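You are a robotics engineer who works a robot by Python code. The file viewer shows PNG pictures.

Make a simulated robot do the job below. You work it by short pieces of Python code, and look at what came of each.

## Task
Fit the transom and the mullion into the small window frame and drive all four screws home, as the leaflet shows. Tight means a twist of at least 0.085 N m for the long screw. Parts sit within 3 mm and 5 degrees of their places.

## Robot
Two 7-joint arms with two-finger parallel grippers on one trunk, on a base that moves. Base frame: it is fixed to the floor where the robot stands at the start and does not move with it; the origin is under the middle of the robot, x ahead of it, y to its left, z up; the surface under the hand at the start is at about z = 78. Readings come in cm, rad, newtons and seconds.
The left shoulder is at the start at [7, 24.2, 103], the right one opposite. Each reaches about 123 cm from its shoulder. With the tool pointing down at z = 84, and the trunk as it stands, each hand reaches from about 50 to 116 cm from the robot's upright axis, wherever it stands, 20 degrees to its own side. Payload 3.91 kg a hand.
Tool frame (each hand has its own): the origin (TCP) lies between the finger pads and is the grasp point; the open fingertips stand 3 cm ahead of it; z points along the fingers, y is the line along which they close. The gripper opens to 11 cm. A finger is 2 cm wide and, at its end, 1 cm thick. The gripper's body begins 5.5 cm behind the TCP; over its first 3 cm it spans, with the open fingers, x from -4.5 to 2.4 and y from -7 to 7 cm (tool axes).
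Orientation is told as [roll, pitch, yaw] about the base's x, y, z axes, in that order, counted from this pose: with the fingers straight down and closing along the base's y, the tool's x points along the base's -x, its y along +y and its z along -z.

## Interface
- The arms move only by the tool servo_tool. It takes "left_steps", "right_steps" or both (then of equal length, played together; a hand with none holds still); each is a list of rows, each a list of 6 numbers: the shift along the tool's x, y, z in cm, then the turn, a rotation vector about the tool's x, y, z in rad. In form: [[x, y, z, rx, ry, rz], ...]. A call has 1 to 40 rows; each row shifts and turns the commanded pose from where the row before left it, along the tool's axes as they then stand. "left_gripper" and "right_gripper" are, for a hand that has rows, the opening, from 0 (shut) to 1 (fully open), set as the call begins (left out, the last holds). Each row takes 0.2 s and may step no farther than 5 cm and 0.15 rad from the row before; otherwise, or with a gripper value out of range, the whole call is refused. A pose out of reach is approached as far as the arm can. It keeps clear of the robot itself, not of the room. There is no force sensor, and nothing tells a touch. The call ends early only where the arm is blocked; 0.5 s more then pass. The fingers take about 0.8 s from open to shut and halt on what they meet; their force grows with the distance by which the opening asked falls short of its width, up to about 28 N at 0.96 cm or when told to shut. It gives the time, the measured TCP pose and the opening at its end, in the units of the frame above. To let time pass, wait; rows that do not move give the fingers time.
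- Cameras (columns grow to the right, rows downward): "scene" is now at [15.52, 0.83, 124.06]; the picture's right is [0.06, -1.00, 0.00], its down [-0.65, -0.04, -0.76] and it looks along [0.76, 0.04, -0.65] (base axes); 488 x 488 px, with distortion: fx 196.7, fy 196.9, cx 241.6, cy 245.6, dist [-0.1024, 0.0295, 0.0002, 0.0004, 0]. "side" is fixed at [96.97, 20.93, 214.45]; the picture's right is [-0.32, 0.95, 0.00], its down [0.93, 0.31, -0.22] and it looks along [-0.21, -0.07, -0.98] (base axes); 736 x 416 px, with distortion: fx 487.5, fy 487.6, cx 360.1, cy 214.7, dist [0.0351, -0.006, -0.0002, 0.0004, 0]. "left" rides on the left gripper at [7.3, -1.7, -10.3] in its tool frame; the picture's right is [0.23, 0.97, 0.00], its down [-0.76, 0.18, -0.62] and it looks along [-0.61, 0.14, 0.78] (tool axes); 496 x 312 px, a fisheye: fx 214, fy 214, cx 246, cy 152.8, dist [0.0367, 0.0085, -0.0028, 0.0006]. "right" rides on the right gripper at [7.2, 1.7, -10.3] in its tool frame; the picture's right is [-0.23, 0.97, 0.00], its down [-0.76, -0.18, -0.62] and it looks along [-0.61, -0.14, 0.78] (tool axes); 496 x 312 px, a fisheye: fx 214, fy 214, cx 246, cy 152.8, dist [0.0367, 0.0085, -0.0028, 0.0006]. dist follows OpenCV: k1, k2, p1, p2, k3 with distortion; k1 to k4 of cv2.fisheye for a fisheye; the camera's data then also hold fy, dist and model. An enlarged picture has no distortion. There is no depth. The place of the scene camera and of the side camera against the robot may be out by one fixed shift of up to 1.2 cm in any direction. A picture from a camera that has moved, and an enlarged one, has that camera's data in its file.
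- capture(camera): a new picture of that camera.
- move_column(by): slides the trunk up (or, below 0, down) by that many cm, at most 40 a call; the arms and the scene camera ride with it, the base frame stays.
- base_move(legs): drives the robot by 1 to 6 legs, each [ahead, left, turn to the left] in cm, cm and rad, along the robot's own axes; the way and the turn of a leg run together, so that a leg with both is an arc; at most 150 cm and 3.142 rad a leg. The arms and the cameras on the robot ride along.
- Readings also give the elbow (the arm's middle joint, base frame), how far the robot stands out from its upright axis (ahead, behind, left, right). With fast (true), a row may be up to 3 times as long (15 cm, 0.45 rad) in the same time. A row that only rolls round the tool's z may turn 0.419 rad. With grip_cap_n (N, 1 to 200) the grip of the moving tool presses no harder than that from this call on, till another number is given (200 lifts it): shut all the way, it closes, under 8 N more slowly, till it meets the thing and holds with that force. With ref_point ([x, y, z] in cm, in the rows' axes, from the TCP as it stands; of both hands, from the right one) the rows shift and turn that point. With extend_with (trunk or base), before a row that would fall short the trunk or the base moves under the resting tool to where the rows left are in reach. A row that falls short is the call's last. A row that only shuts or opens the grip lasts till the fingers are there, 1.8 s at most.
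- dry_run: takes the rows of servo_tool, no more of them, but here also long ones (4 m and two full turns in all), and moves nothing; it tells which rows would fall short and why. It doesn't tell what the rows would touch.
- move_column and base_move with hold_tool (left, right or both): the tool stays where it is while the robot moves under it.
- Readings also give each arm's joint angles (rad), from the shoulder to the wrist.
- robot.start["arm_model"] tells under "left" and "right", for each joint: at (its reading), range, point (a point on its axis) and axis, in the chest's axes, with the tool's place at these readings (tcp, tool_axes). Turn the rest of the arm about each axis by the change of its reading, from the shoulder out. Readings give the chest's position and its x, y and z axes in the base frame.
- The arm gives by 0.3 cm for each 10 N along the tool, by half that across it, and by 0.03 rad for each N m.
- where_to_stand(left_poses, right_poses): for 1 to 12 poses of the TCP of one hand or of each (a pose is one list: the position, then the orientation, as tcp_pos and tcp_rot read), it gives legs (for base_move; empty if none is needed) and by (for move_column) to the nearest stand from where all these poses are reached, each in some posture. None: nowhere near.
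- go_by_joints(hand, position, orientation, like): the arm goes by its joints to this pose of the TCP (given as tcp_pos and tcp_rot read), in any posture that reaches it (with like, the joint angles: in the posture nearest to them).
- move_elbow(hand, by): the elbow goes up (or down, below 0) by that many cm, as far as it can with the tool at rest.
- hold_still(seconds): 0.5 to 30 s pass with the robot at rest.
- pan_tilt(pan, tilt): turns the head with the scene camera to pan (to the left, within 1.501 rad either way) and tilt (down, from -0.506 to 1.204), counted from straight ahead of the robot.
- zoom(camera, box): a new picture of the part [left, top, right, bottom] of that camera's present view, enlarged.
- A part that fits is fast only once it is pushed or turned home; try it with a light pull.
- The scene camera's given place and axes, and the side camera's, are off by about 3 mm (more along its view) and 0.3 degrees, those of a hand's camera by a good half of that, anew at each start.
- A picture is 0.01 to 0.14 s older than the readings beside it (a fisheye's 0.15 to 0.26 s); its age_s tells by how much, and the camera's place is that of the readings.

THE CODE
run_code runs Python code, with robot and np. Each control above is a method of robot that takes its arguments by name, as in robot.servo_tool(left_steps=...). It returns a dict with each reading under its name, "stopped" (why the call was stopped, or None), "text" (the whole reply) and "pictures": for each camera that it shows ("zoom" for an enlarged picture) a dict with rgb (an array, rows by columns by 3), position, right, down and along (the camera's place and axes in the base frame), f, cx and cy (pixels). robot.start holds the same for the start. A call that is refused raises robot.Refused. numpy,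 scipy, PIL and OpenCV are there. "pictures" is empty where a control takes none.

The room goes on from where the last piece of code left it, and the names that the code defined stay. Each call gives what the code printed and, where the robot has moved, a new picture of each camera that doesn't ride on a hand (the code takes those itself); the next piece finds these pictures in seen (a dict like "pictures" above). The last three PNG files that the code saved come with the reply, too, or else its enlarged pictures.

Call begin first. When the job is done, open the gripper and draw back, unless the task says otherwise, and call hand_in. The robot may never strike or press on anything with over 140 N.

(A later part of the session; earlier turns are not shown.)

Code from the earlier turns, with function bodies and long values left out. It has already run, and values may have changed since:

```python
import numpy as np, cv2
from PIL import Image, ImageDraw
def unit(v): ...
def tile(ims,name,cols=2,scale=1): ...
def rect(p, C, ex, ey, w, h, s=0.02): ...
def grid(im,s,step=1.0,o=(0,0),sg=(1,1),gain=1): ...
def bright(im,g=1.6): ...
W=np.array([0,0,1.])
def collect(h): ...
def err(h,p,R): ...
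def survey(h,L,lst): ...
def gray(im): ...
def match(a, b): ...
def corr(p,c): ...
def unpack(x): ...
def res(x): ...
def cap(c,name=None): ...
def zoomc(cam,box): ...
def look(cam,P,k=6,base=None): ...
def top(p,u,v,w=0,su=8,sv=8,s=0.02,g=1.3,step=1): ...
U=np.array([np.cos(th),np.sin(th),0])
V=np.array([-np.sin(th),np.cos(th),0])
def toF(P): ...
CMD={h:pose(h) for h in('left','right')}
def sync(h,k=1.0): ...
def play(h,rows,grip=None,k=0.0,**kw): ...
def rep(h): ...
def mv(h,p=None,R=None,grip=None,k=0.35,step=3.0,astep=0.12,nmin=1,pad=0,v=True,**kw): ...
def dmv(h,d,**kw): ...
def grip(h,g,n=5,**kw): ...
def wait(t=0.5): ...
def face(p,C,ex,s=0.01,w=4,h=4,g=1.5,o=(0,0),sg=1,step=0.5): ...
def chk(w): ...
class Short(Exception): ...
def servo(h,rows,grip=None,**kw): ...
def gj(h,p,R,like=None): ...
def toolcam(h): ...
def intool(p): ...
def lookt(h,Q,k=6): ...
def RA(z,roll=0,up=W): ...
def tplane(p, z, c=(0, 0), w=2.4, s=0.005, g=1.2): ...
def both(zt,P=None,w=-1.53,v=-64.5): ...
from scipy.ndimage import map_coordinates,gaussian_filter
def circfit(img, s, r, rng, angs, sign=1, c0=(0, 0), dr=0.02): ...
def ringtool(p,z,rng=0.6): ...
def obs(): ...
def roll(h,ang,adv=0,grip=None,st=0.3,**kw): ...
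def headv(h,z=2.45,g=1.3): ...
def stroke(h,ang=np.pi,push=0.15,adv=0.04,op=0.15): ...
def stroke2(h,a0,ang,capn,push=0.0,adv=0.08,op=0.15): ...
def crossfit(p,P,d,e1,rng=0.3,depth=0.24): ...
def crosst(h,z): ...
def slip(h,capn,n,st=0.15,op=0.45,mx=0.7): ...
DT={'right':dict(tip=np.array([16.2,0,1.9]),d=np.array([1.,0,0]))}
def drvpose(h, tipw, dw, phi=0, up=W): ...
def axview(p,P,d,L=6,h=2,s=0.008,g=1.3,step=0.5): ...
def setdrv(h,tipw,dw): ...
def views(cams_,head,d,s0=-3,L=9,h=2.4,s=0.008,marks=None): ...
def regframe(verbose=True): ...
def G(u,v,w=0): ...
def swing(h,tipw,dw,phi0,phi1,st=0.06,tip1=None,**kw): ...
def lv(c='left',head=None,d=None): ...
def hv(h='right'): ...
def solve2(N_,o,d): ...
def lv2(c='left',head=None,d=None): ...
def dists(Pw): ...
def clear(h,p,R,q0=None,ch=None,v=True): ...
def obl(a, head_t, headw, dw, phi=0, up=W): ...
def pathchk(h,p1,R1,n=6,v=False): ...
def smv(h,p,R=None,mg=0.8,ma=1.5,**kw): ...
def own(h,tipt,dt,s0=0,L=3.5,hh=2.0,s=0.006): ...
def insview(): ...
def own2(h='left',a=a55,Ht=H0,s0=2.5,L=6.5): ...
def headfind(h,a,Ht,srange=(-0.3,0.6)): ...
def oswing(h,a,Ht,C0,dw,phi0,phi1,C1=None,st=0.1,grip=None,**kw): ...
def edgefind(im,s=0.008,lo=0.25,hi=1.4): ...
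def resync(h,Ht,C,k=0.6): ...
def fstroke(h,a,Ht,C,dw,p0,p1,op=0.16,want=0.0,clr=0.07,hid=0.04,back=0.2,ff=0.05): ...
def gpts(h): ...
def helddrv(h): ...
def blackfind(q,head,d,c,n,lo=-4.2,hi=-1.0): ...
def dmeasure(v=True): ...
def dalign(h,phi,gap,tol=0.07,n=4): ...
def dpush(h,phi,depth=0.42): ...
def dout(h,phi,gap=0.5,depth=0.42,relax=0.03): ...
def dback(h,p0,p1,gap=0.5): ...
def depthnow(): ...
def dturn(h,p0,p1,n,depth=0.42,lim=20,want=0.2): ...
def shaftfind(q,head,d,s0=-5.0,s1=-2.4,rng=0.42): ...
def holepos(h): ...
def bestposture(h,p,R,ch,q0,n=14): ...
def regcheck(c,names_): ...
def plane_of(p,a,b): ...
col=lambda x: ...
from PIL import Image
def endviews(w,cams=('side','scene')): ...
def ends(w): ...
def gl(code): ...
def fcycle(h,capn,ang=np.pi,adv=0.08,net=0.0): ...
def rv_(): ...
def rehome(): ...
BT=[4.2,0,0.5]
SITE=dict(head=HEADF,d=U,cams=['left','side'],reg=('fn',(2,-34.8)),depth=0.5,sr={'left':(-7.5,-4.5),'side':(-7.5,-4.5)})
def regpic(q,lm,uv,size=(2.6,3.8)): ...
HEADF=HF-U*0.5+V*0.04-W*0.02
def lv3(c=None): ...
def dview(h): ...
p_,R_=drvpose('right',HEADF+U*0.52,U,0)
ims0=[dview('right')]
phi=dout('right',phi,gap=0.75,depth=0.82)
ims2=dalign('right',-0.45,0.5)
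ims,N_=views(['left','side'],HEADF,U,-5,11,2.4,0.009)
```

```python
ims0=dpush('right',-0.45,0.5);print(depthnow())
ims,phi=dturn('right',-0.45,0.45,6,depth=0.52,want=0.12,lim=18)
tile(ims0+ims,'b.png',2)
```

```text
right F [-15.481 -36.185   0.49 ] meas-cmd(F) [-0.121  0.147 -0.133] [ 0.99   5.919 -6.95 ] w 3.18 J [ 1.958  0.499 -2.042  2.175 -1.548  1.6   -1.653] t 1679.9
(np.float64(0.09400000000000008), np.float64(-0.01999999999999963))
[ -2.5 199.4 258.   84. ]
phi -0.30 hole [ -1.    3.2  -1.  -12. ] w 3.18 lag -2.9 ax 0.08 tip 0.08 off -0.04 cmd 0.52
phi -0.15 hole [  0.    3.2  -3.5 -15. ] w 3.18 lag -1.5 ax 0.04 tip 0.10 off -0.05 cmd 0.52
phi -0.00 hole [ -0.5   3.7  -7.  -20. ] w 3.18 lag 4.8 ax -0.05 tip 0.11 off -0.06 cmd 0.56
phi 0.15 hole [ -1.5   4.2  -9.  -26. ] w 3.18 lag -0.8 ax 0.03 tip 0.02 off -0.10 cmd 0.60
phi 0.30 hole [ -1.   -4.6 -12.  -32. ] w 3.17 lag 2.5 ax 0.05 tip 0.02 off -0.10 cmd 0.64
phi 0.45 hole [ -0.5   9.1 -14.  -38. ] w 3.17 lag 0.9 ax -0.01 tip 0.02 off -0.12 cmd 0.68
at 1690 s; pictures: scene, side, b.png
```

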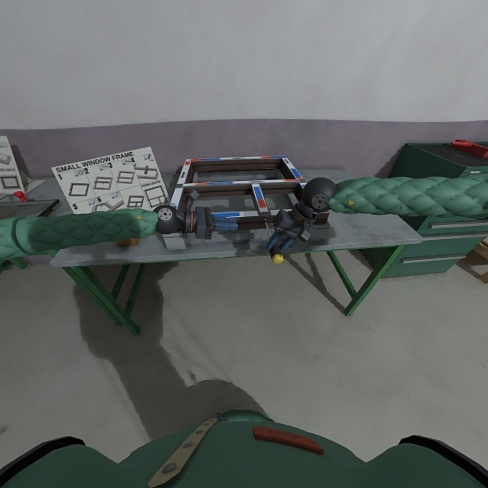

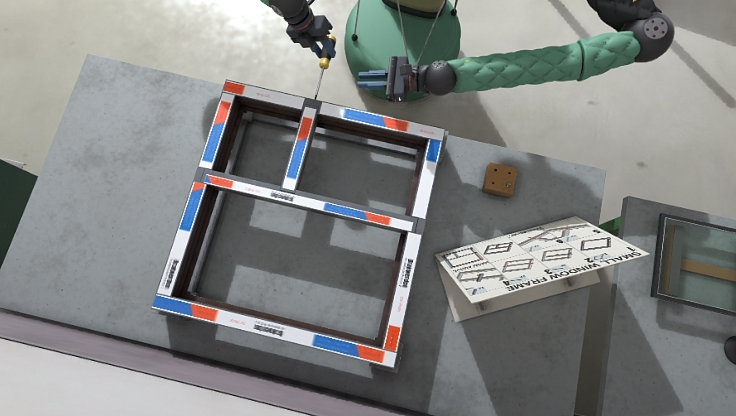

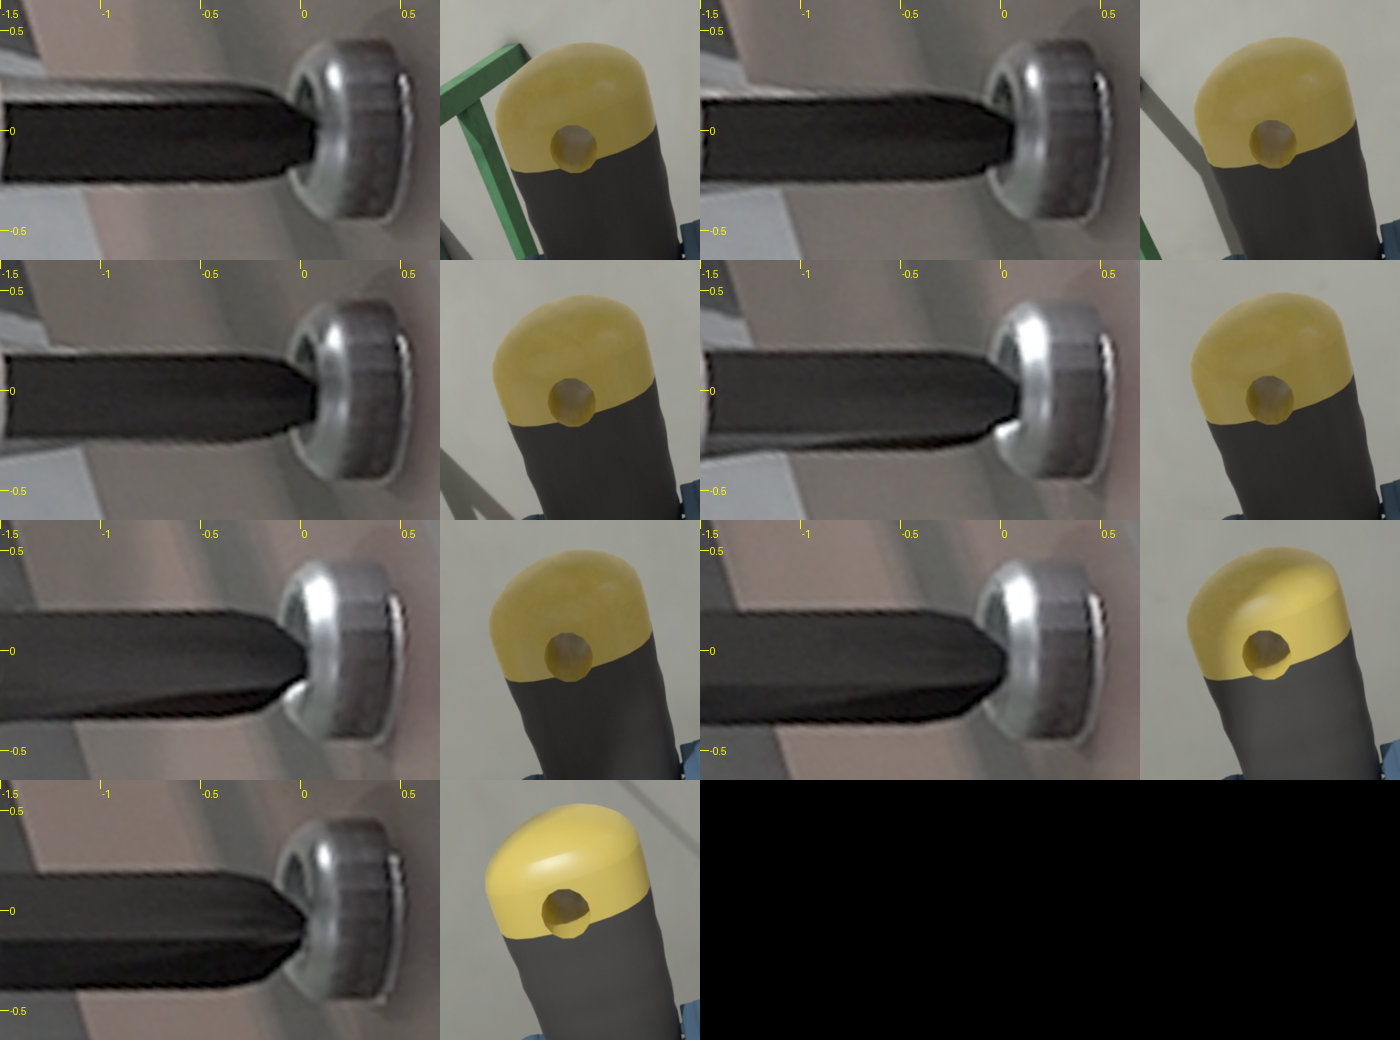

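```python
def tipmeasure(gap,v=True):
    S_=SITE;head,d=S_['head'],S_['d'];o=[];N_=[];ims=[];sl=[];ax=-gap
    for c in S_['cams']:
        q=regpic(look(c,head-d*3.0,4.2 if c in('left','right') else 6),*S_['reg'])
        a0,a1=S_.get('far',{}).get(c,(-7.2,-5.4))
        o1,sc1,n=shaftfind(q,head,d,-gap-3.9,-gap-2.2,0.5);o2,sc2,n=shaftfind(q,head,d,-gap+a0,-gap+a1,0.6)
        s_=(o1-o2)/(-3.05-(a0+a1)/2);off=o1+s_*3.05;o.append(off);N_.append(n);sl.append(s_)
        if c==S_['cams'][0]: ax=blackfind(q,head,d,o1+s_*1.5,n,-gap-2.5,-gap-0.9)+1.58
        sc=0.011;im=Image.fromarray(grid(rect(q,head-d*3.3,d,-n,8.6,1.5,sc),sc,0.5,(-3.3,0),(1,-1),1.4));dr=ImageDraw.Draw(im)
        for x in range(0,im.width,24):
            s0=(x-im.width/2)*sc-3.3;y=im.height//2-(off+s_*(s0+gap))/sc
            dr.line([x,im.height//2,x+3,im.height//2],fill=(0,255,0));dr.line([x+12,y,x+15,y],fill=(255,0,255))
        ims.append(np.array(im))
    e=solve2(N_,o,d);de=solve2(N_,sl,d)
    if v: print('tip off',np.round(o,3),'ax %.2f'%ax,'e',np.array([U,V,W])@e,'slope',np.array([U,V,W])@de)
    return e,ax,de,ims
def tipalign(h,phi,gap,gap0=None,tol=0.04,n=6,fixd=True):
    S_=SITE;head,d=S_['head'],S_['d']
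    for i in range(n):
        e,ax,de,ims=tipmeasure(gap0 if (i==0 and gap0) else gap)
        p,R=CMD[h]
        if np.linalg.norm(e)<tol and abs(ax+gap)<0.1:
            DT[h]['tip']=R.T@(head+e+d*ax-p);break
        k=1 if i==0 else 0.7
        DT[h]['tip']=DT[h]['tip']+k*(R.T@(head+e+d*ax-p)-DT[h]['tip'])
        if i==0 and fixd and np.linalg.norm(de)>0.012: DT[h]['d']=unit(R.T@(d+de))
        p,R=drvpose(h,head-d*gap,d,phi);mv(h,p,R,k=0,step=0.4,v=False,pad=1);wait()
    return ims
phi=dout('right',0.45,gap=0.0,depth=0.68)
dback('right',phi,-0.42,gap=0.1)
e,ax,de,ims=tipmeasure(0.9);tile(ims,'b.png',1)
regframe()
```

```text
right F [-15.88  -36.152   0.45 ] meas-cmd(F) [ 0.181  0.247 -0.193] [ 1.064  1.901 -3.986] w 3.17 J [ 1.958  0.52  -2.033  2.194 -1.552  1.581 -1.651] t 1694.1
tip off [-0.291  0.266] ax -0.66 e [ 0.     0.23  -0.199] slope [ 0.     0.027 -0.011]
frame shift [ 0.097 -0.09   0.   ] 9 0.042207836368157
at 1694 s; pictures: scene, side, b.png
```

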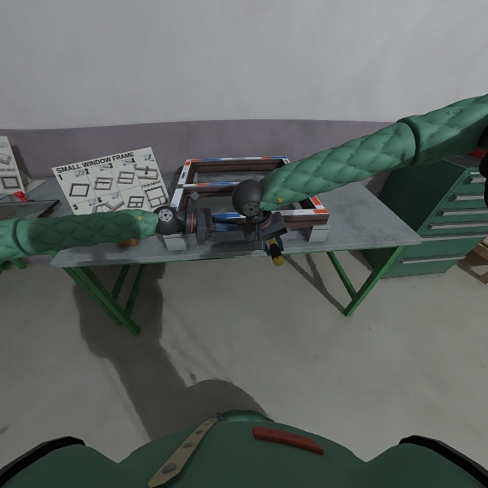

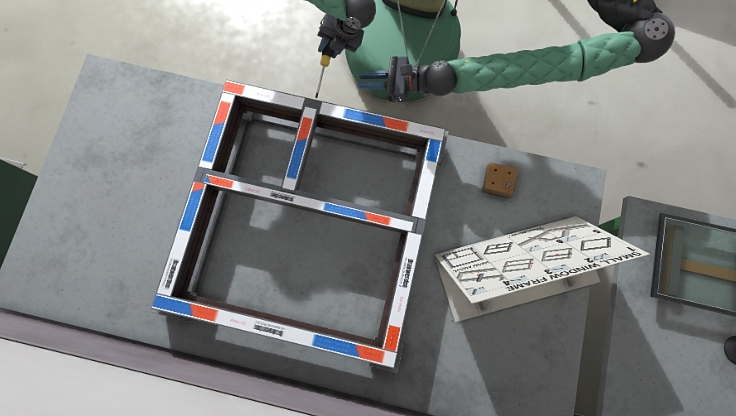

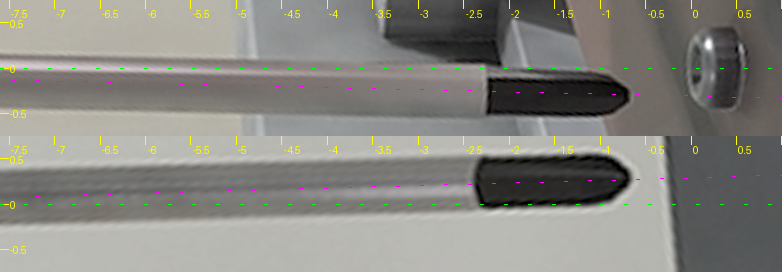

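```python
ims=tipalign('right',-0.42,0.25,0.66);print(DT['right'])
for s_ in(0.0,0.2):
    p_,R_=drvpose('right',HEADF+U*s_,U,-0.42);mv('right',p_,R_,k=0,step=0.15,v=False,pad=1)
wait();e,ax,de,ims2=tipmeasure(0.0);rep('right')
tile(ims+ims2,'b.png',2);Image.fromarray(dview('right')).save('c.png')
```

```text
tip off [-0.315  0.274] ax -0.66 e [ 0.     0.233 -0.225] slope [-0.     0.026 -0.014]
tip off [-0.095  0.063] ax -0.28 e [-0.     0.047 -0.083] slope [ 0.     0.003 -0.002]
tip off [-0.048  0.047] ax -0.29 e [-0.     0.041 -0.03 ] slope [-0.     0.007  0.003]
tip off [-0.048  0.047] ax -0.29 e [ 0.     0.041 -0.03 ] slope [-0.     0.007  0.003]
tip off [0.016 0.007] ax -0.19 e [0.    0.013 0.027] slope [0.    0.007 0.003]
{'tip': array([-14.766,   0.705,   3.509]), 'd': array([-0.997,  0.027,  0.075])}
tip off [-0.007 -0.081] ax 0.11 e [ 0.    -0.098 -0.071] slope [ 0.     0.006 -0.   ]
right F [-15.116 -36.256   0.37 ] meas-cmd(F) [ 0.087  0.094 -0.362] [-2.817  3.932 -2.179] w 3.17 J [ 1.957  0.515 -2.032  2.176 -1.552  1.585 -1.639] t 1700.5
at 1701 s; pictures: scene, side, b.png, c.png
```

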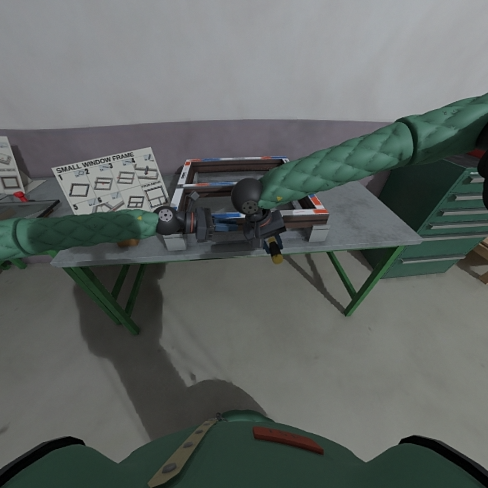

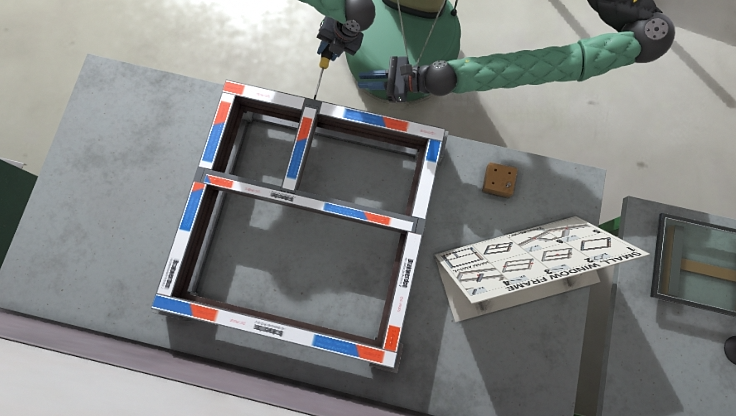

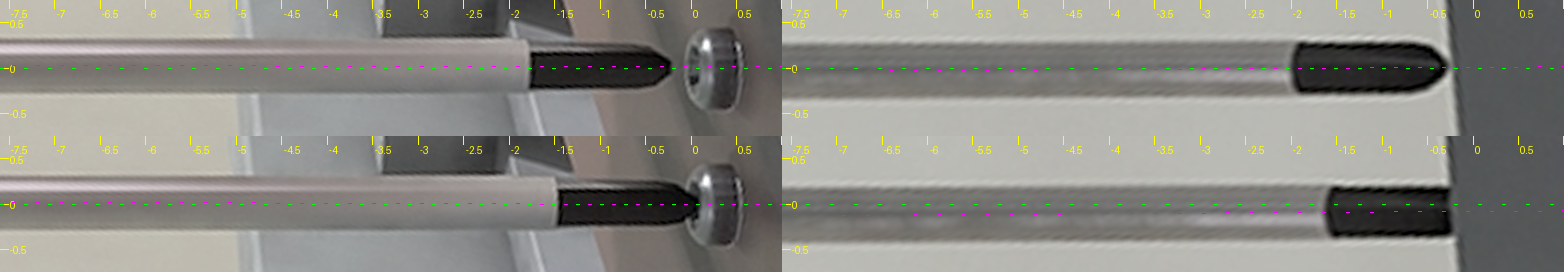

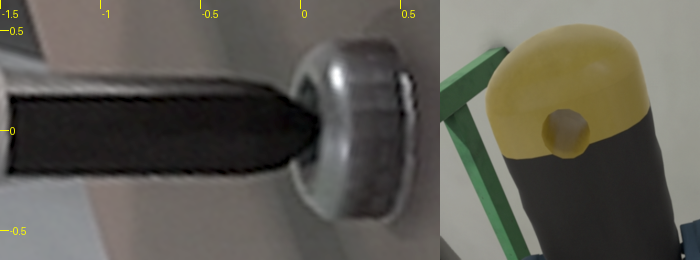

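```python
def dsync(h,k=0.8):
    p,R=CMD[h];t=p+R@DT[h]['tip'];d=R@DT[h]['d'];sync(h,k);p,R=CMD[h];DT[h]['tip']=R.T@(t-p);DT[h]['d']=R.T@d
dsync('right');print(DT['right'])
ims=[]
for s_ in(0.35,0.5):
    p_,R_=drvpose('right',HEADF+U*s_,U,-0.42);mv('right',p_,R_,k=0,step=0.15,v=False,pad=1)
    wait();e,ax,de,ims2=tipmeasure(-0.1);rep('right');ims.append(dview('right'))
tile(ims,'c.png',2)
```

```text
{'tip': array([-14.73 ,   0.526,   3.218]), 'd': array([-0.997,  0.028,  0.072])}
tip off [-0.008 -0.088] ax 0.28 e [ 0.    -0.107 -0.077] slope [ 0.     0.001 -0.001]
right F [-14.985 -36.248   0.64 ] meas-cmd(F) [-0.001  0.032  0.196] [ 3.162 -4.19   0.031] w 3.17 J [ 1.955  0.518 -2.03   2.176 -1.557  1.58  -1.637] t 1702.0
tip off [ 0.001 -0.097] ax 0.38 e [ 0.    -0.114 -0.072] slope [-0.     0.003 -0.002]
right F [-14.894 -36.245   0.53 ] meas-cmd(F) [-0.061  0.035  0.086] [ 4.169 -6.184  1.114] w 3.17 J [ 1.957  0.518 -2.03   2.175 -1.559  1.58  -1.641] t 1703.0
at 1703 s; pictures: scene, side, c.png
```

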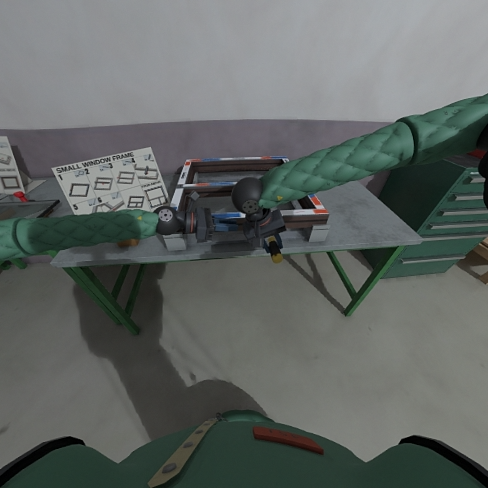

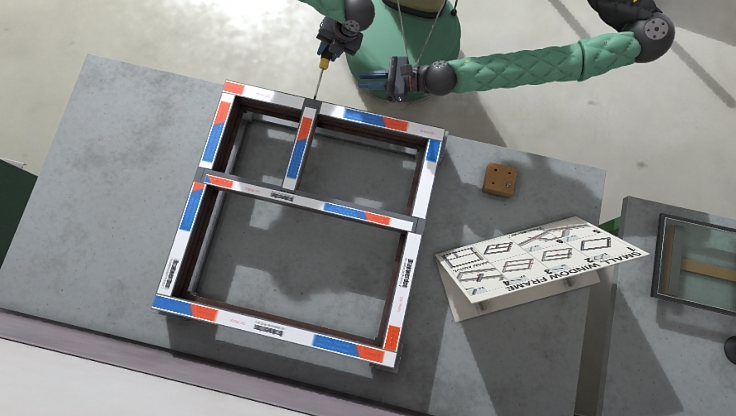

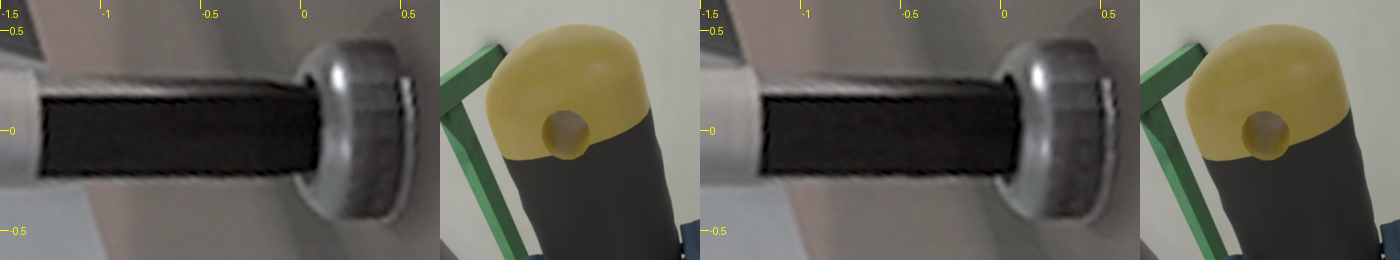

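```python
e_=V*-0.11+W*-0.075
HEADF=HEADF+e_;SITE['head']=HEADF;DT['right']['tip']=DT['right']['tip']+CMD['right'][1].T@e_
BT=[5.0,0,0.5]
ims,phi=dturn('right',-0.42,0.33,5,depth=0.52,want=0.12,lim=18)
tile(ims,'b.png',2)
```

```text
[ -3.5 196.2 269.  148. ]
phi -0.27 hole [ 1.   2.6  1.5 -1. ] w 3.17 lag -0.7 ax 0.02 tip 0.42 off 0.00 cmd 0.52
phi -0.12 hole [ 1.  -0.5  1.5 -3. ] w 3.18 lag -2.3 ax 0.12 tip 0.42 off -0.00 cmd 0.56
phi 0.03 hole [ 0.5  0.   2.  -6. ] w 3.18 lag -4.9 ax 0.01 tip 0.41 off 0.01 cmd 0.56
phi 0.18 hole [ 1.5  0.   0.5 -7. ] w 3.18 lag -5.4 ax 0.01 tip 0.41 off -0.00 cmd 0.60
phi 0.33 hole [  2.   1.   3. -10.] w 3.18 lag -3.3 ax 0.06 tip 0.42 off -0.00 cmd 0.64
at 1711 s; pictures: scene, side, b.png
```

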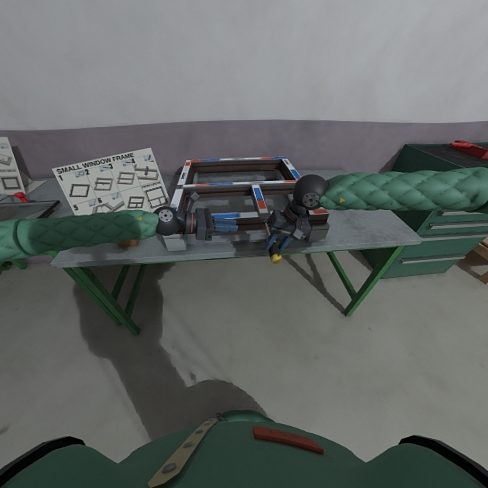

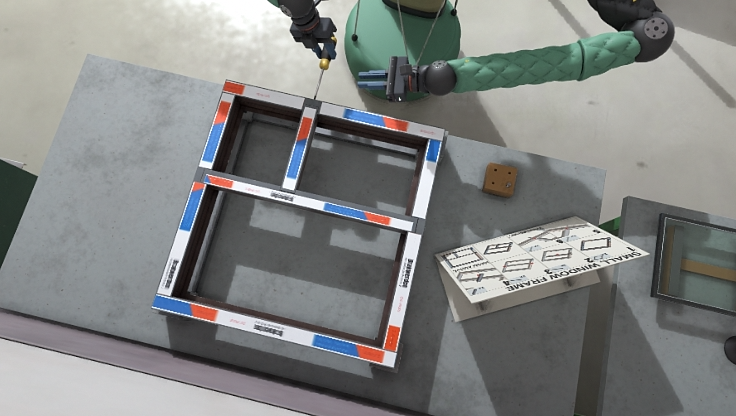

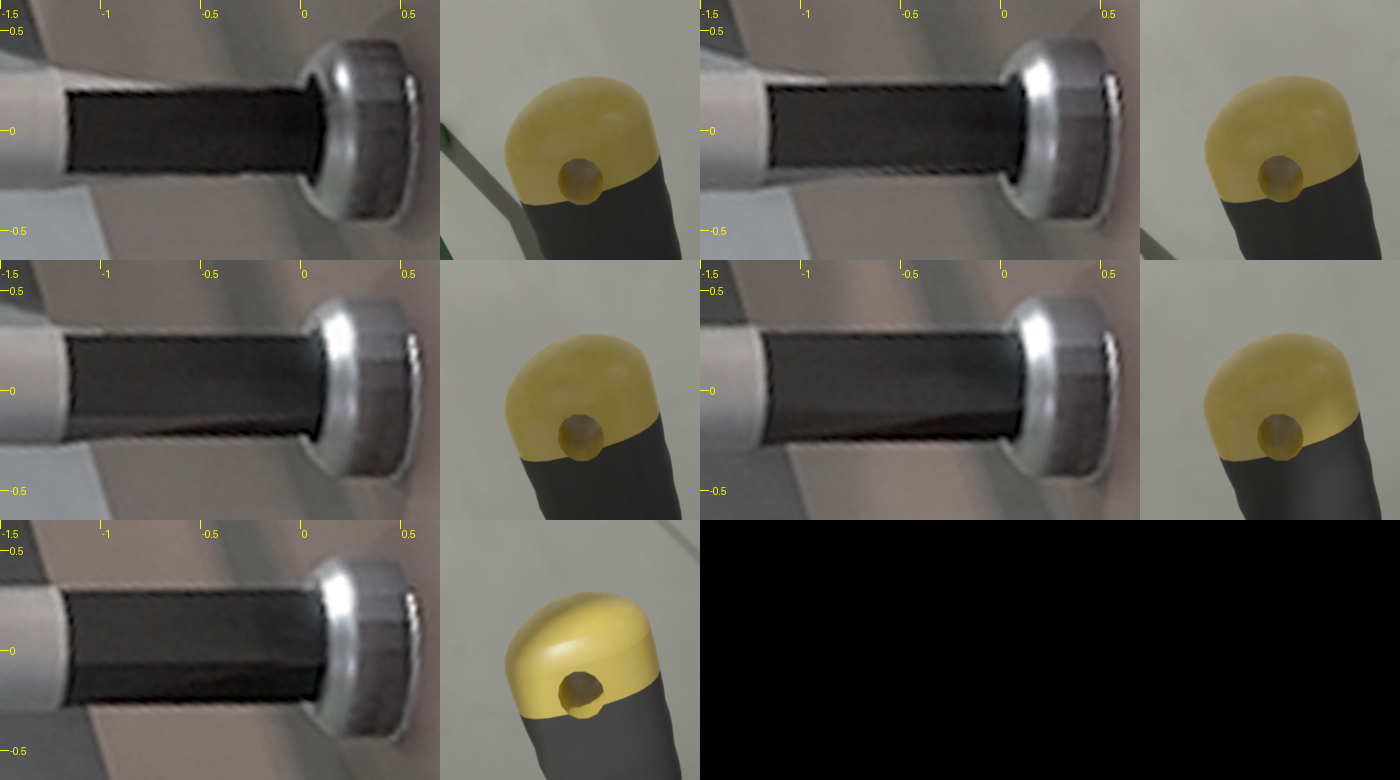

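```python
ims,phi=dturn('right',0.33,1.17,6,depth=0.66,want=0.08,lim=18)
tile(ims,'b.png',2)
```

```text
[ -1.5 197.2 272.  138. ]
phi 0.47 hole [-1.  -0.4 -2.  -4. ] w 3.17 lag -0.4 ax 0.04 tip 0.37 off -0.00 cmd 0.66
phi 0.61 hole [ 1.  -0.4 -2.5 -6. ] w 3.17 lag -3.4 ax 0.05 tip 0.37 off -0.01 cmd 0.66
phi 0.75 hole [ 1.5  0.1 -0.5 -7. ] w 3.17 lag -3.4 ax 0.09 tip 0.36 off -0.01 cmd 0.66
phi 0.89 hole [ 3.   0.7 -1.5 -8. ] w 3.17 lag -5.9 ax 0.06 tip 0.37 off 0.00 cmd 0.66
phi 1.03 hole [ 6.   0.7 -3.5 -9. ] w 3.15 lag -3.4 ax 0.06 tip 0.38 off -0.00 cmd 0.66
phi 1.17 hole [  7.5  -1.4  -3.  -11. ] w 3.16 lag -3.9 ax 0.03 tip 0.38 off 0.00 cmd 0.66
at 1720 s; pictures: scene, side, b.png
```

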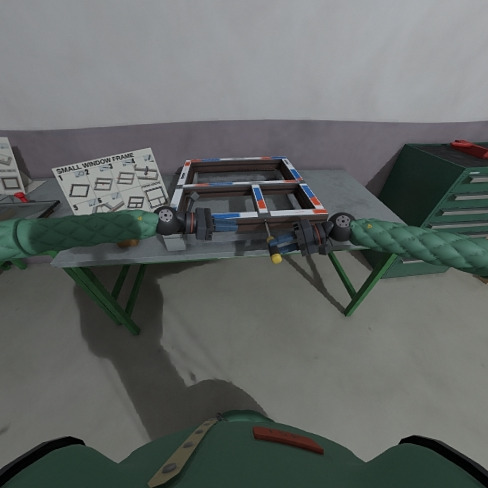

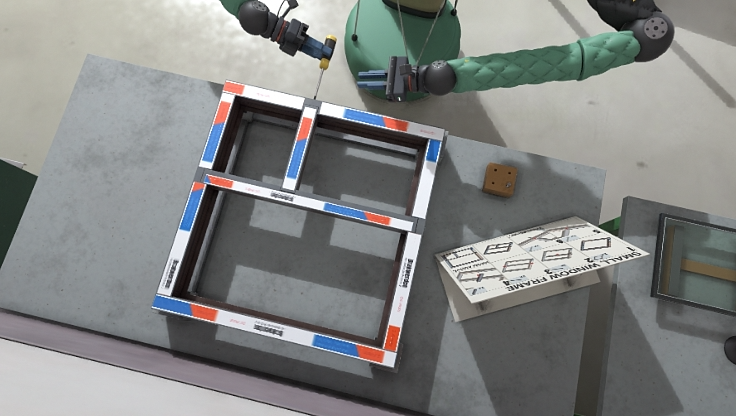

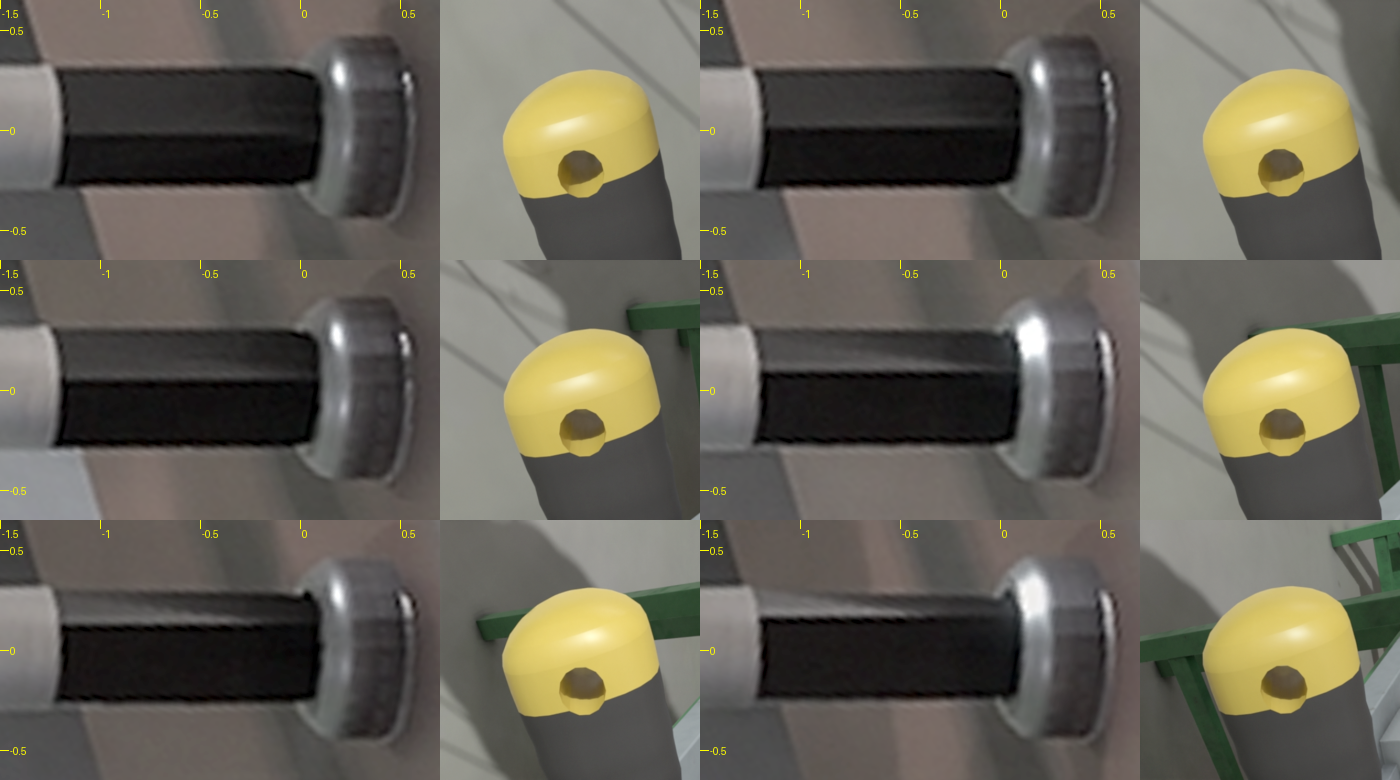

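```python
def reengage(h,phi,phi_new,depth,k=0.6):
    S_=SITE
    phi=dout(h,phi,gap=0.45,depth=depth);wait();dsync(h,k)
    dback(h,phi,phi_new,gap=0.45);dsync(h,k)
    ims=tipalign(h,phi_new,0.22,0.75)
    for s_ in(0.0,0.2):
        p_,R_=drvpose(h,S_['head']+S_['d']*s_,S_['d'],phi_new);mv(h,p_,R_,k=0,step=0.15,v=False,pad=1)
    wait();e,ax,de,_=tipmeasure(0.0)
    for s_ in(0.35,0.5):
        p_,R_=drvpose(h,S_['head']+S_['d']*s_,S_['d'],phi_new);mv(h,p_,R_,k=0,step=0.15,v=False,pad=1)
        wait();e,ax,de,ims2=tipmeasure(-0.1)
        if s_==0.35 and ax<0.17: print('not in');break
    rep(h);print(DT[h],holepos(h))
    return ims+ims2,ax
ims,ax=reengage('right',1.17,-0.47,0.66)
tile(ims,'b.png',2);Image.fromarray(dview('right')).save('c.png')
```

```text
right F [-15.755 -35.861   0.48 ] meas-cmd(F) [0.129 0.189 0.059] [-2.463  0.956 -3.736] w 3.15 J [ 1.965  0.485 -2.051  2.185 -1.552  1.607 -1.609] t 1728.7
tip off [0.262 0.057] ax -0.25 e [0.    0.144 0.401] slope [-0.     0.034  0.178]
tip off [-0.482  0.079] ax -0.12 e [ 0.    -0.048 -0.602] slope [-0.    -0.012 -0.088]
tip off [-0.59   0.071] ax -0.15 e [-0.    -0.089 -0.756] slope [-0.    -0.03  -0.172]
tip off [-0.351  0.023] ax -0.26 e [ 0.    -0.076 -0.464] slope [-0.    -0.029 -0.166]
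tip off [-0.017 -0.089] ax 0.32 e [ 0.   -0.11 -0.09] slope [-0.    -0.018 -0.1  ]
tip off [ 0.133 -0.017] ax -0.33 e [-0.     0.019  0.169] slope [ 0.    -0.002 -0.029]
tip off [-0.487  0.063] ax -0.38 e [-0.    -0.068 -0.62 ] slope [ 0.    -0.041 -0.223]
tip off [-0.393  0.023] ax -0.30 e [ 0.    -0.088 -0.521] slope [-0.    -0.038 -0.21 ]
not in
right F [-15.181 -35.358   3.8  ] meas-cmd(F) [-0.162  0.017 -0.099] [0.046 1.526 5.217] w 3.15 J [ 1.979  0.483 -2.004  2.1   -1.349  1.674 -1.738] t 1739.9
{'tip': array([-15.474,   0.559,   4.266]), 'd': array([-0.995, -0.023, -0.097])} (np.float64(6.0), np.float64(213.64999999999998), np.float64(261.0), np.int32(133))
at 1740 s; pictures: scene, side, b.png, c.png
```

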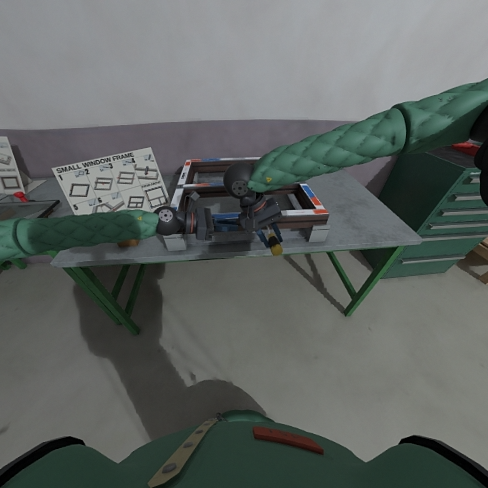

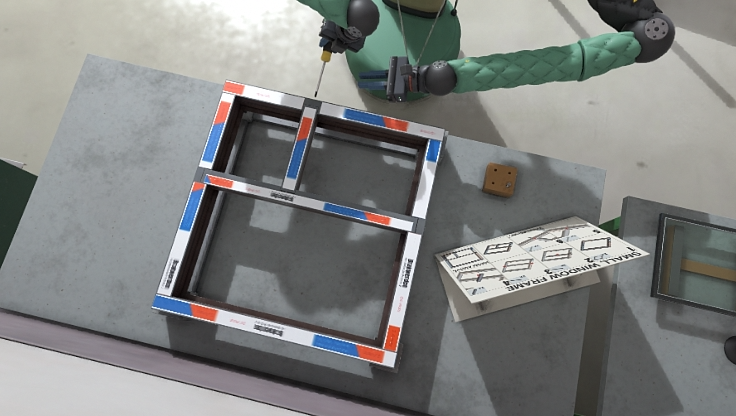

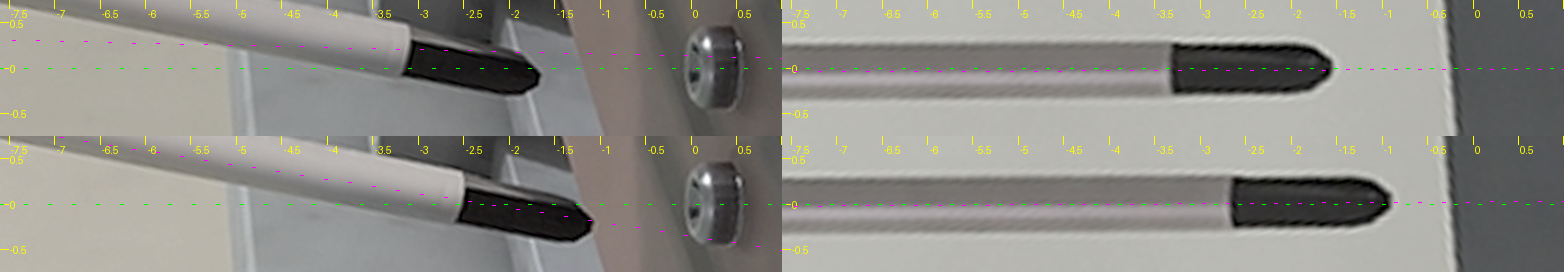

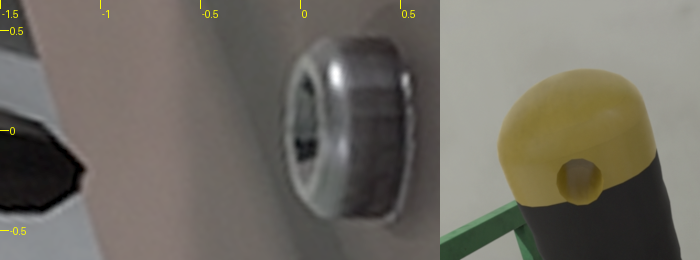

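```python
def shaftline(q,head,d,s0,s1,rng=0.6,smax=0.06):
    d=unit(d);n=unit(np.cross(d,head-q['position']))
    if n[2]<-0.5 or (abs(n[2])<=0.5 and np.dot(n,U+V*0.5)<0): n=-n
    s=0.008;im=rect(q,head+d*(s0+s1)/2,d,-n,s1-s0,3.0,s)
    f=gaussian_filter(np.log(im.astype(float)+15),(1.5,3,0));gy=np.minimum(np.linalg.norm(np.gradient(f,axis=0),axis=2),0.05)
    xs=np.arange(0,gy.shape[1],6);ss=s0+xs*s;sm=(s0+s1)/2;k=0.29/s;best=(-1,)
    cs=np.arange(-rng,rng,0.008)
    for sl in np.arange(-smax,smax+1e-6,0.003):
        y=gy.shape[0]//2-(cs[:,None]+sl*(ss-sm)[None])/s;X=np.broadcast_to(xs,y.shape)
        sc=np.sqrt(map_coordinates(gy,[y-k,X],order=1)*map_coordinates(gy,[y+k,X],order=1)).mean(1);j=sc.argmax()
        if sc[j]>best[0]: best=(sc[j],cs[j],sl)
    return best[1],best[2],sm,best[0],n
def tipmeasure(gap,v=True):
    S_=SITE;head,d=S_['head'],S_['d'];o=[];N_=[];ims=[];sl=[];ax=-gap;scs=[]
    for c in S_['cams']:
        q=regpic(look(c,head-d*3.0,4.2 if c in('left','right') else 6),*S_['reg'])
        a0,a1=S_.get('far',{}).get(c,(-7.4,-2.2))
        c0_,s_,sm,sc_,n=shaftline(q,head,d,-gap+a0,-gap+a1);off=c0_+s_*(-gap-sm);o.append(off);N_.append(n);sl.append(s_);scs.append(sc_)
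        if c==S_['cams'][0]: ax=blackfind(q,head,d,off-s_*1.5,n,-gap-2.9,-gap-0.9)+1.58
        sc=0.011;im=Image.fromarray(grid(rect(q,head-d*3.3,d,-n,8.6,1.5,sc),sc,0.5,(-3.3,0),(1,-1),1.4));dr=ImageDraw.Draw(im)
        for x in range(0,im.width,24):
            s0=(x-im.width/2)*sc-3.3;y=im.height//2-(off+s_*(s0+gap))/sc
            dr.line([x,im.height//2,x+3,im.height//2],fill=(0,255,0));dr.line([x+12,y,x+15,y],fill=(255,0,255))
        ims.append(np.array(im))
    e=solve2(N_,o,d);de=solve2(N_,sl,d)
    if v: print('tip off',np.round(o,3),'ax %.2f'%ax,'e',np.array([U,V,W])@e,'slope',np.array([U,V,W])@de,'sc',np.round(scs,3))
    return e,ax,de,ims
wait();sync('right',0.8)
DT['right']=dict(tip=np.array([-14.5,0.5,3.2]),d=unit(np.array([-0.997,0.028,0.072])))
p_,R_=drvpose('right',HEADF-U*1.1,U,-0.47);mv('right',p_,R_,k=0.5,step=0.6,astep=0.04,pad=1);wait()
e,ax,de,ims=tipmeasure(1.1);tile(ims,'b.png',1)
```

```text
right F [-16.087 -36.225   0.3  ] meas-cmd(F) [ 0.116  0.046 -0.011] [-1.733  1.942  2.981] w 3.15 J [ 1.962  0.492 -2.049  2.19  -1.552  1.613 -1.611] t 1742.4
tip off [-0.859 -0.237] ax -1.33 e [-0.    -0.531 -1.356] slope [-0.    -0.023 -0.079] sc [0.031 0.05 ]
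at 1743 s; pictures: scene, side, b.png
```

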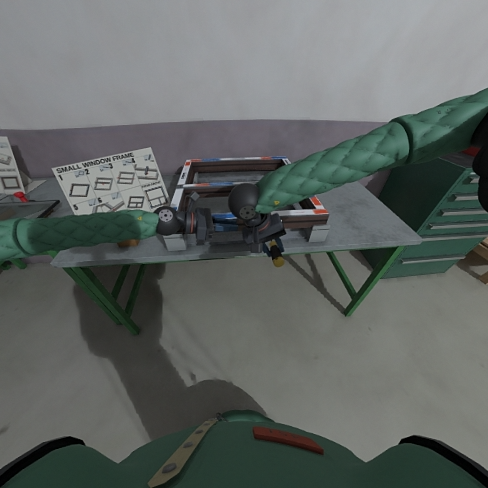

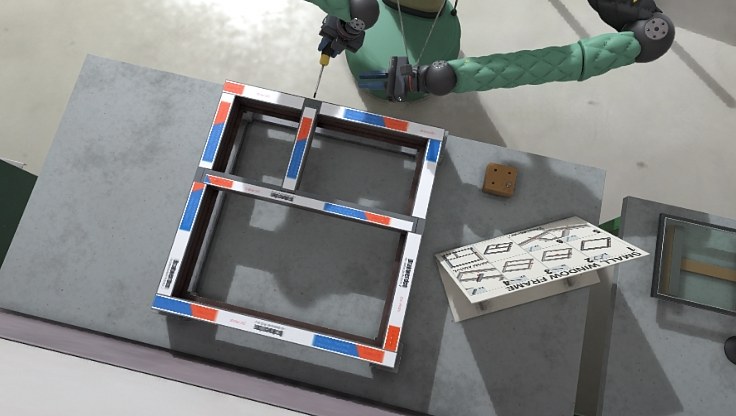

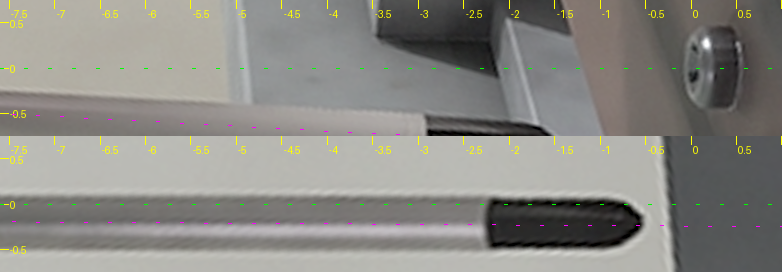

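```python
shaftline.__defaults__=(1.0,0.1)
ims=tipalign('right',-0.47,1.0,1.2,tol=0.1,n=3);print(DT['right'])
wait(2.0);dsync('right',0.6)
ims2=tipalign('right',-0.47,1.0,1.0,tol=0.1,n=3);print(DT['right'])
tile(ims+ims2,'b.png',2)
```

```text
tip off [-0.888 -0.242] ax -1.33 e [ 0.    -0.545 -1.399] slope [ 0.    -0.024 -0.081] sc [0.047 0.05 ]
tip off [ 0.01  -0.005] ax -0.91 e [-0.    -0.003  0.01 ] slope [-0.    -0.001  0.002] sc [0.048 0.05 ]
{'tip': array([-14.194,   0.588,   4.679]), 'd': array([-0.987,  0.041,  0.154])}
tip off [-0.013  0.002] ax -0.90 e [-0.    -0.002 -0.016] slope [0.    0.002 0.   ] sc [0.048 0.05 ]
tip off [ 0.019 -0.045] ax -1.00 e [-0.    -0.047 -0.007] slope [ 0.    -0.001 -0.002] sc [0.048 0.05 ]
{'tip': array([-14.248,   0.546,   4.774]), 'd': array([-0.987,  0.041,  0.155])}
at 1747 s; pictures: scene, side, b.png
```

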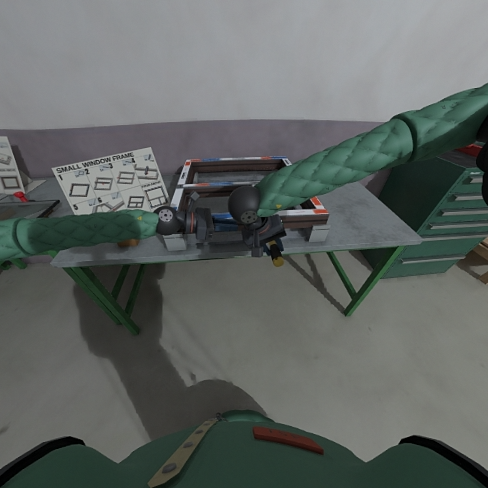

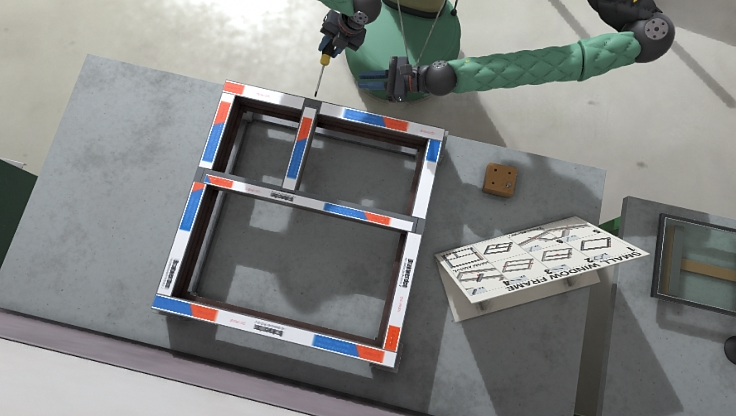

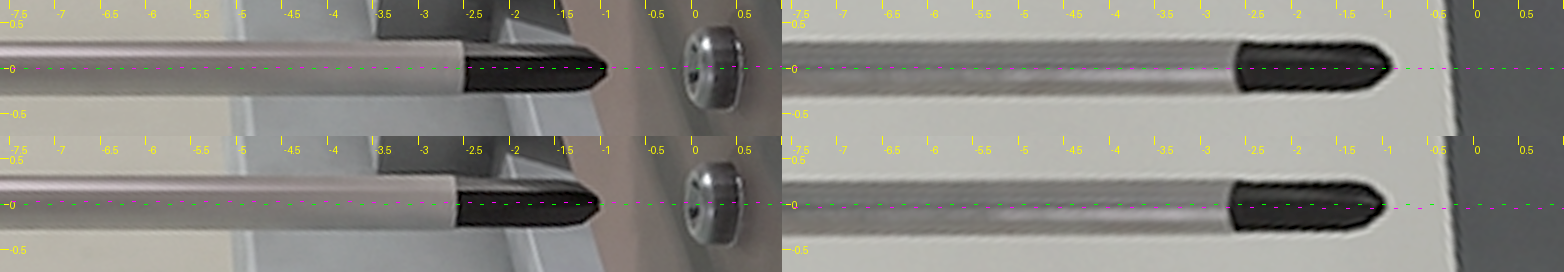

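```python
def engage(h,phi):
    S_=SITE
    p_,R_=drvpose(h,S_['head']-S_['d']*0.2,S_['d'],phi);mv(h,p_,R_,k=0,step=0.3,v=False,pad=1);wait()
    ims=tipalign(h,phi,0.2,fixd=False)
    for s_ in(0.0,0.2):
        p_,R_=drvpose(h,S_['head']+S_['d']*s_,S_['d'],phi);mv(h,p_,R_,k=0,step=0.15,v=False,pad=1)
    for s_ in(0.35,0.5):
        p_,R_=drvpose(h,S_['head']+S_['d']*s_,S_['d'],phi);mv(h,p_,R_,k=0,step=0.15,v=False,pad=1)
        wait();e,ax,de,ims2=tipmeasure(-0.1)
        if s_==0.35 and ax<0.17: print('not in');break
    rep(h);print(DT[h],holepos(h))
    return ims+ims2,ax
ims,ax=engage('right',-0.47)
tile(ims,'b.png',2);Image.fromarray(dview('right')).save('c.png')
```

```text
tip off [ 0.051 -0.077] ax -0.22 e [-0.    -0.076  0.012] slope [-0.    -0.001 -0.002] sc [0.047 0.05 ]
tip off [-0.051 -0.003] ax -0.20 e [-0.    -0.019 -0.073] slope [-0.    -0.006 -0.008] sc [0.048 0.05 ]
tip off [-0.051  0.09 ] ax -0.17 e [ 0.     0.091 -0.003] slope [ 0.     0.001 -0.004] sc [0.048 0.05 ]
tip off [-0.059  0.09 ] ax -0.17 e [-0.     0.089 -0.014] slope [ 0.     0.001 -0.004] sc [0.048 0.05 ]
tip off [ 0.03  -0.045] ax -0.19 e [ 0.    -0.044  0.008] slope [-0.    -0.003 -0.01 ] sc [0.047 0.05 ]
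tip off [ 0.03  -0.053] ax -0.19 e [-0.    -0.054  0.002] slope [ 0.    -0.003 -0.01 ] sc [0.047 0.05 ]
tip off [ 0.005 -0.029] ax 0.35 e [ 0.    -0.033 -0.015] slope [-0.    -0.002 -0.006] sc [0.047 0.05 ]
tip off [ 0.014 -0.03 ] ax 0.37 e [-0.    -0.032 -0.003] slope [-0.     0.    -0.008] sc [0.046 0.05 ]
right F [-14.839 -36.18    0.58 ] meas-cmd(F) [-0.071 -0.229 -0.032] [-1.64   1.386  2.072] w 3.15 J [ 1.979  0.485 -2.061  2.196 -1.623  1.595 -1.595] t 1758.3
{'tip': array([-14.28 ,   0.538,   4.832]), 'd': array([-0.987,  0.041,  0.155])} (np.float64(4.0), np.float64(215.3), np.float64(260.5), np.int32(133))
at 1758 s; pictures: scene, side, b.png, c.png
```

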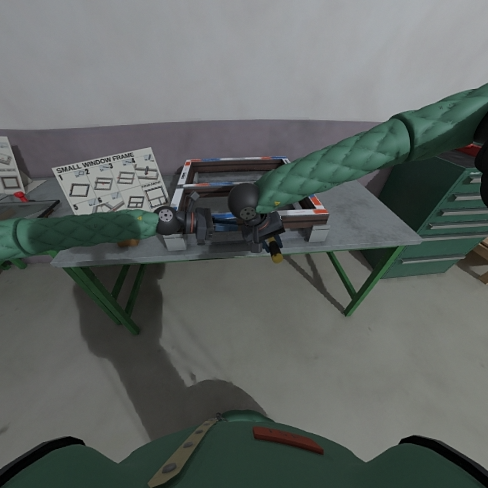

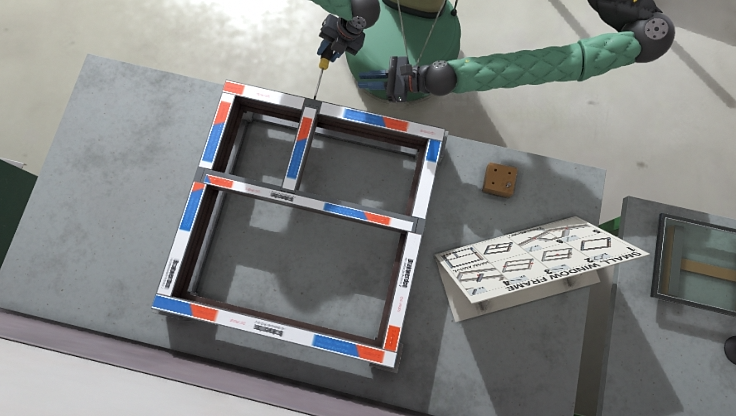

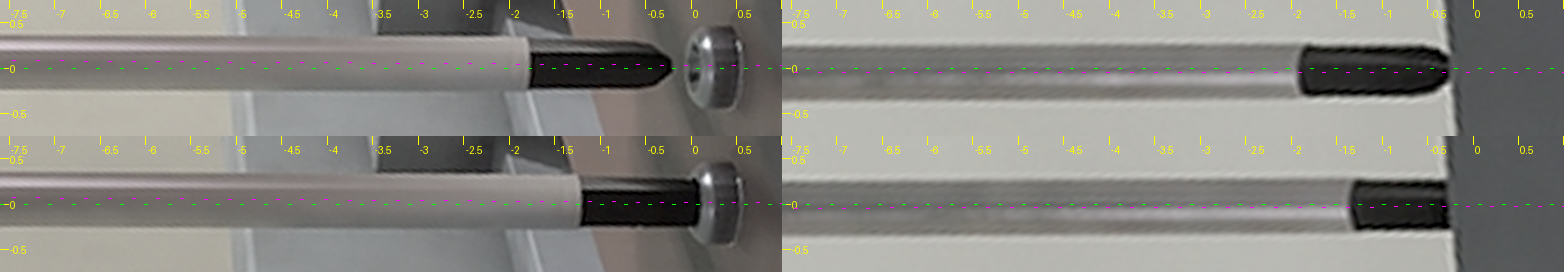

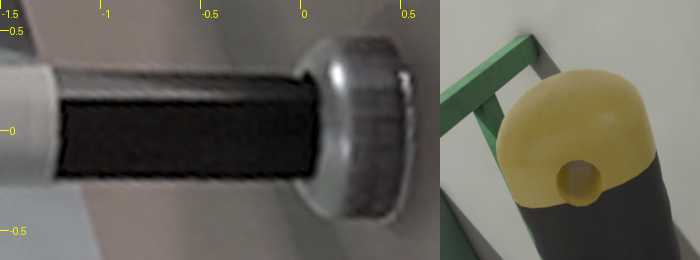

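```python
dsync('right',0.5)
ims,phi=dturn('right',-0.47,0.37,7,depth=0.56,want=0.1,lim=18)
tile(ims,'b.png',2)
```

```text
[  4.  215.3 260.5 133. ]
phi -0.35 hole [ 1.5  0.  -2.  -3. ] w 3.15 lag 6.9 ax 0.01 tip 0.37 off 0.02 cmd 0.56
phi -0.23 hole [ 2.5  1.1 -1.5 -6. ] w 3.16 lag 12.3 ax 0.15 tip 0.37 off 0.03 cmd 0.60
phi -0.11 hole [  7.   -3.9  -3.5 -10. ] w 3.19 lag 12.8 ax -0.02 tip 0.37 off 0.03 cmd 0.60
phi 0.01 hole [ 21.5 -13.1  -4.  -18. ] w 3.28 lag 13.1 ax 0.02 tip 0.37 off -0.01 cmd 0.64
slip
at 1764 s; pictures: scene, side, b.png
```

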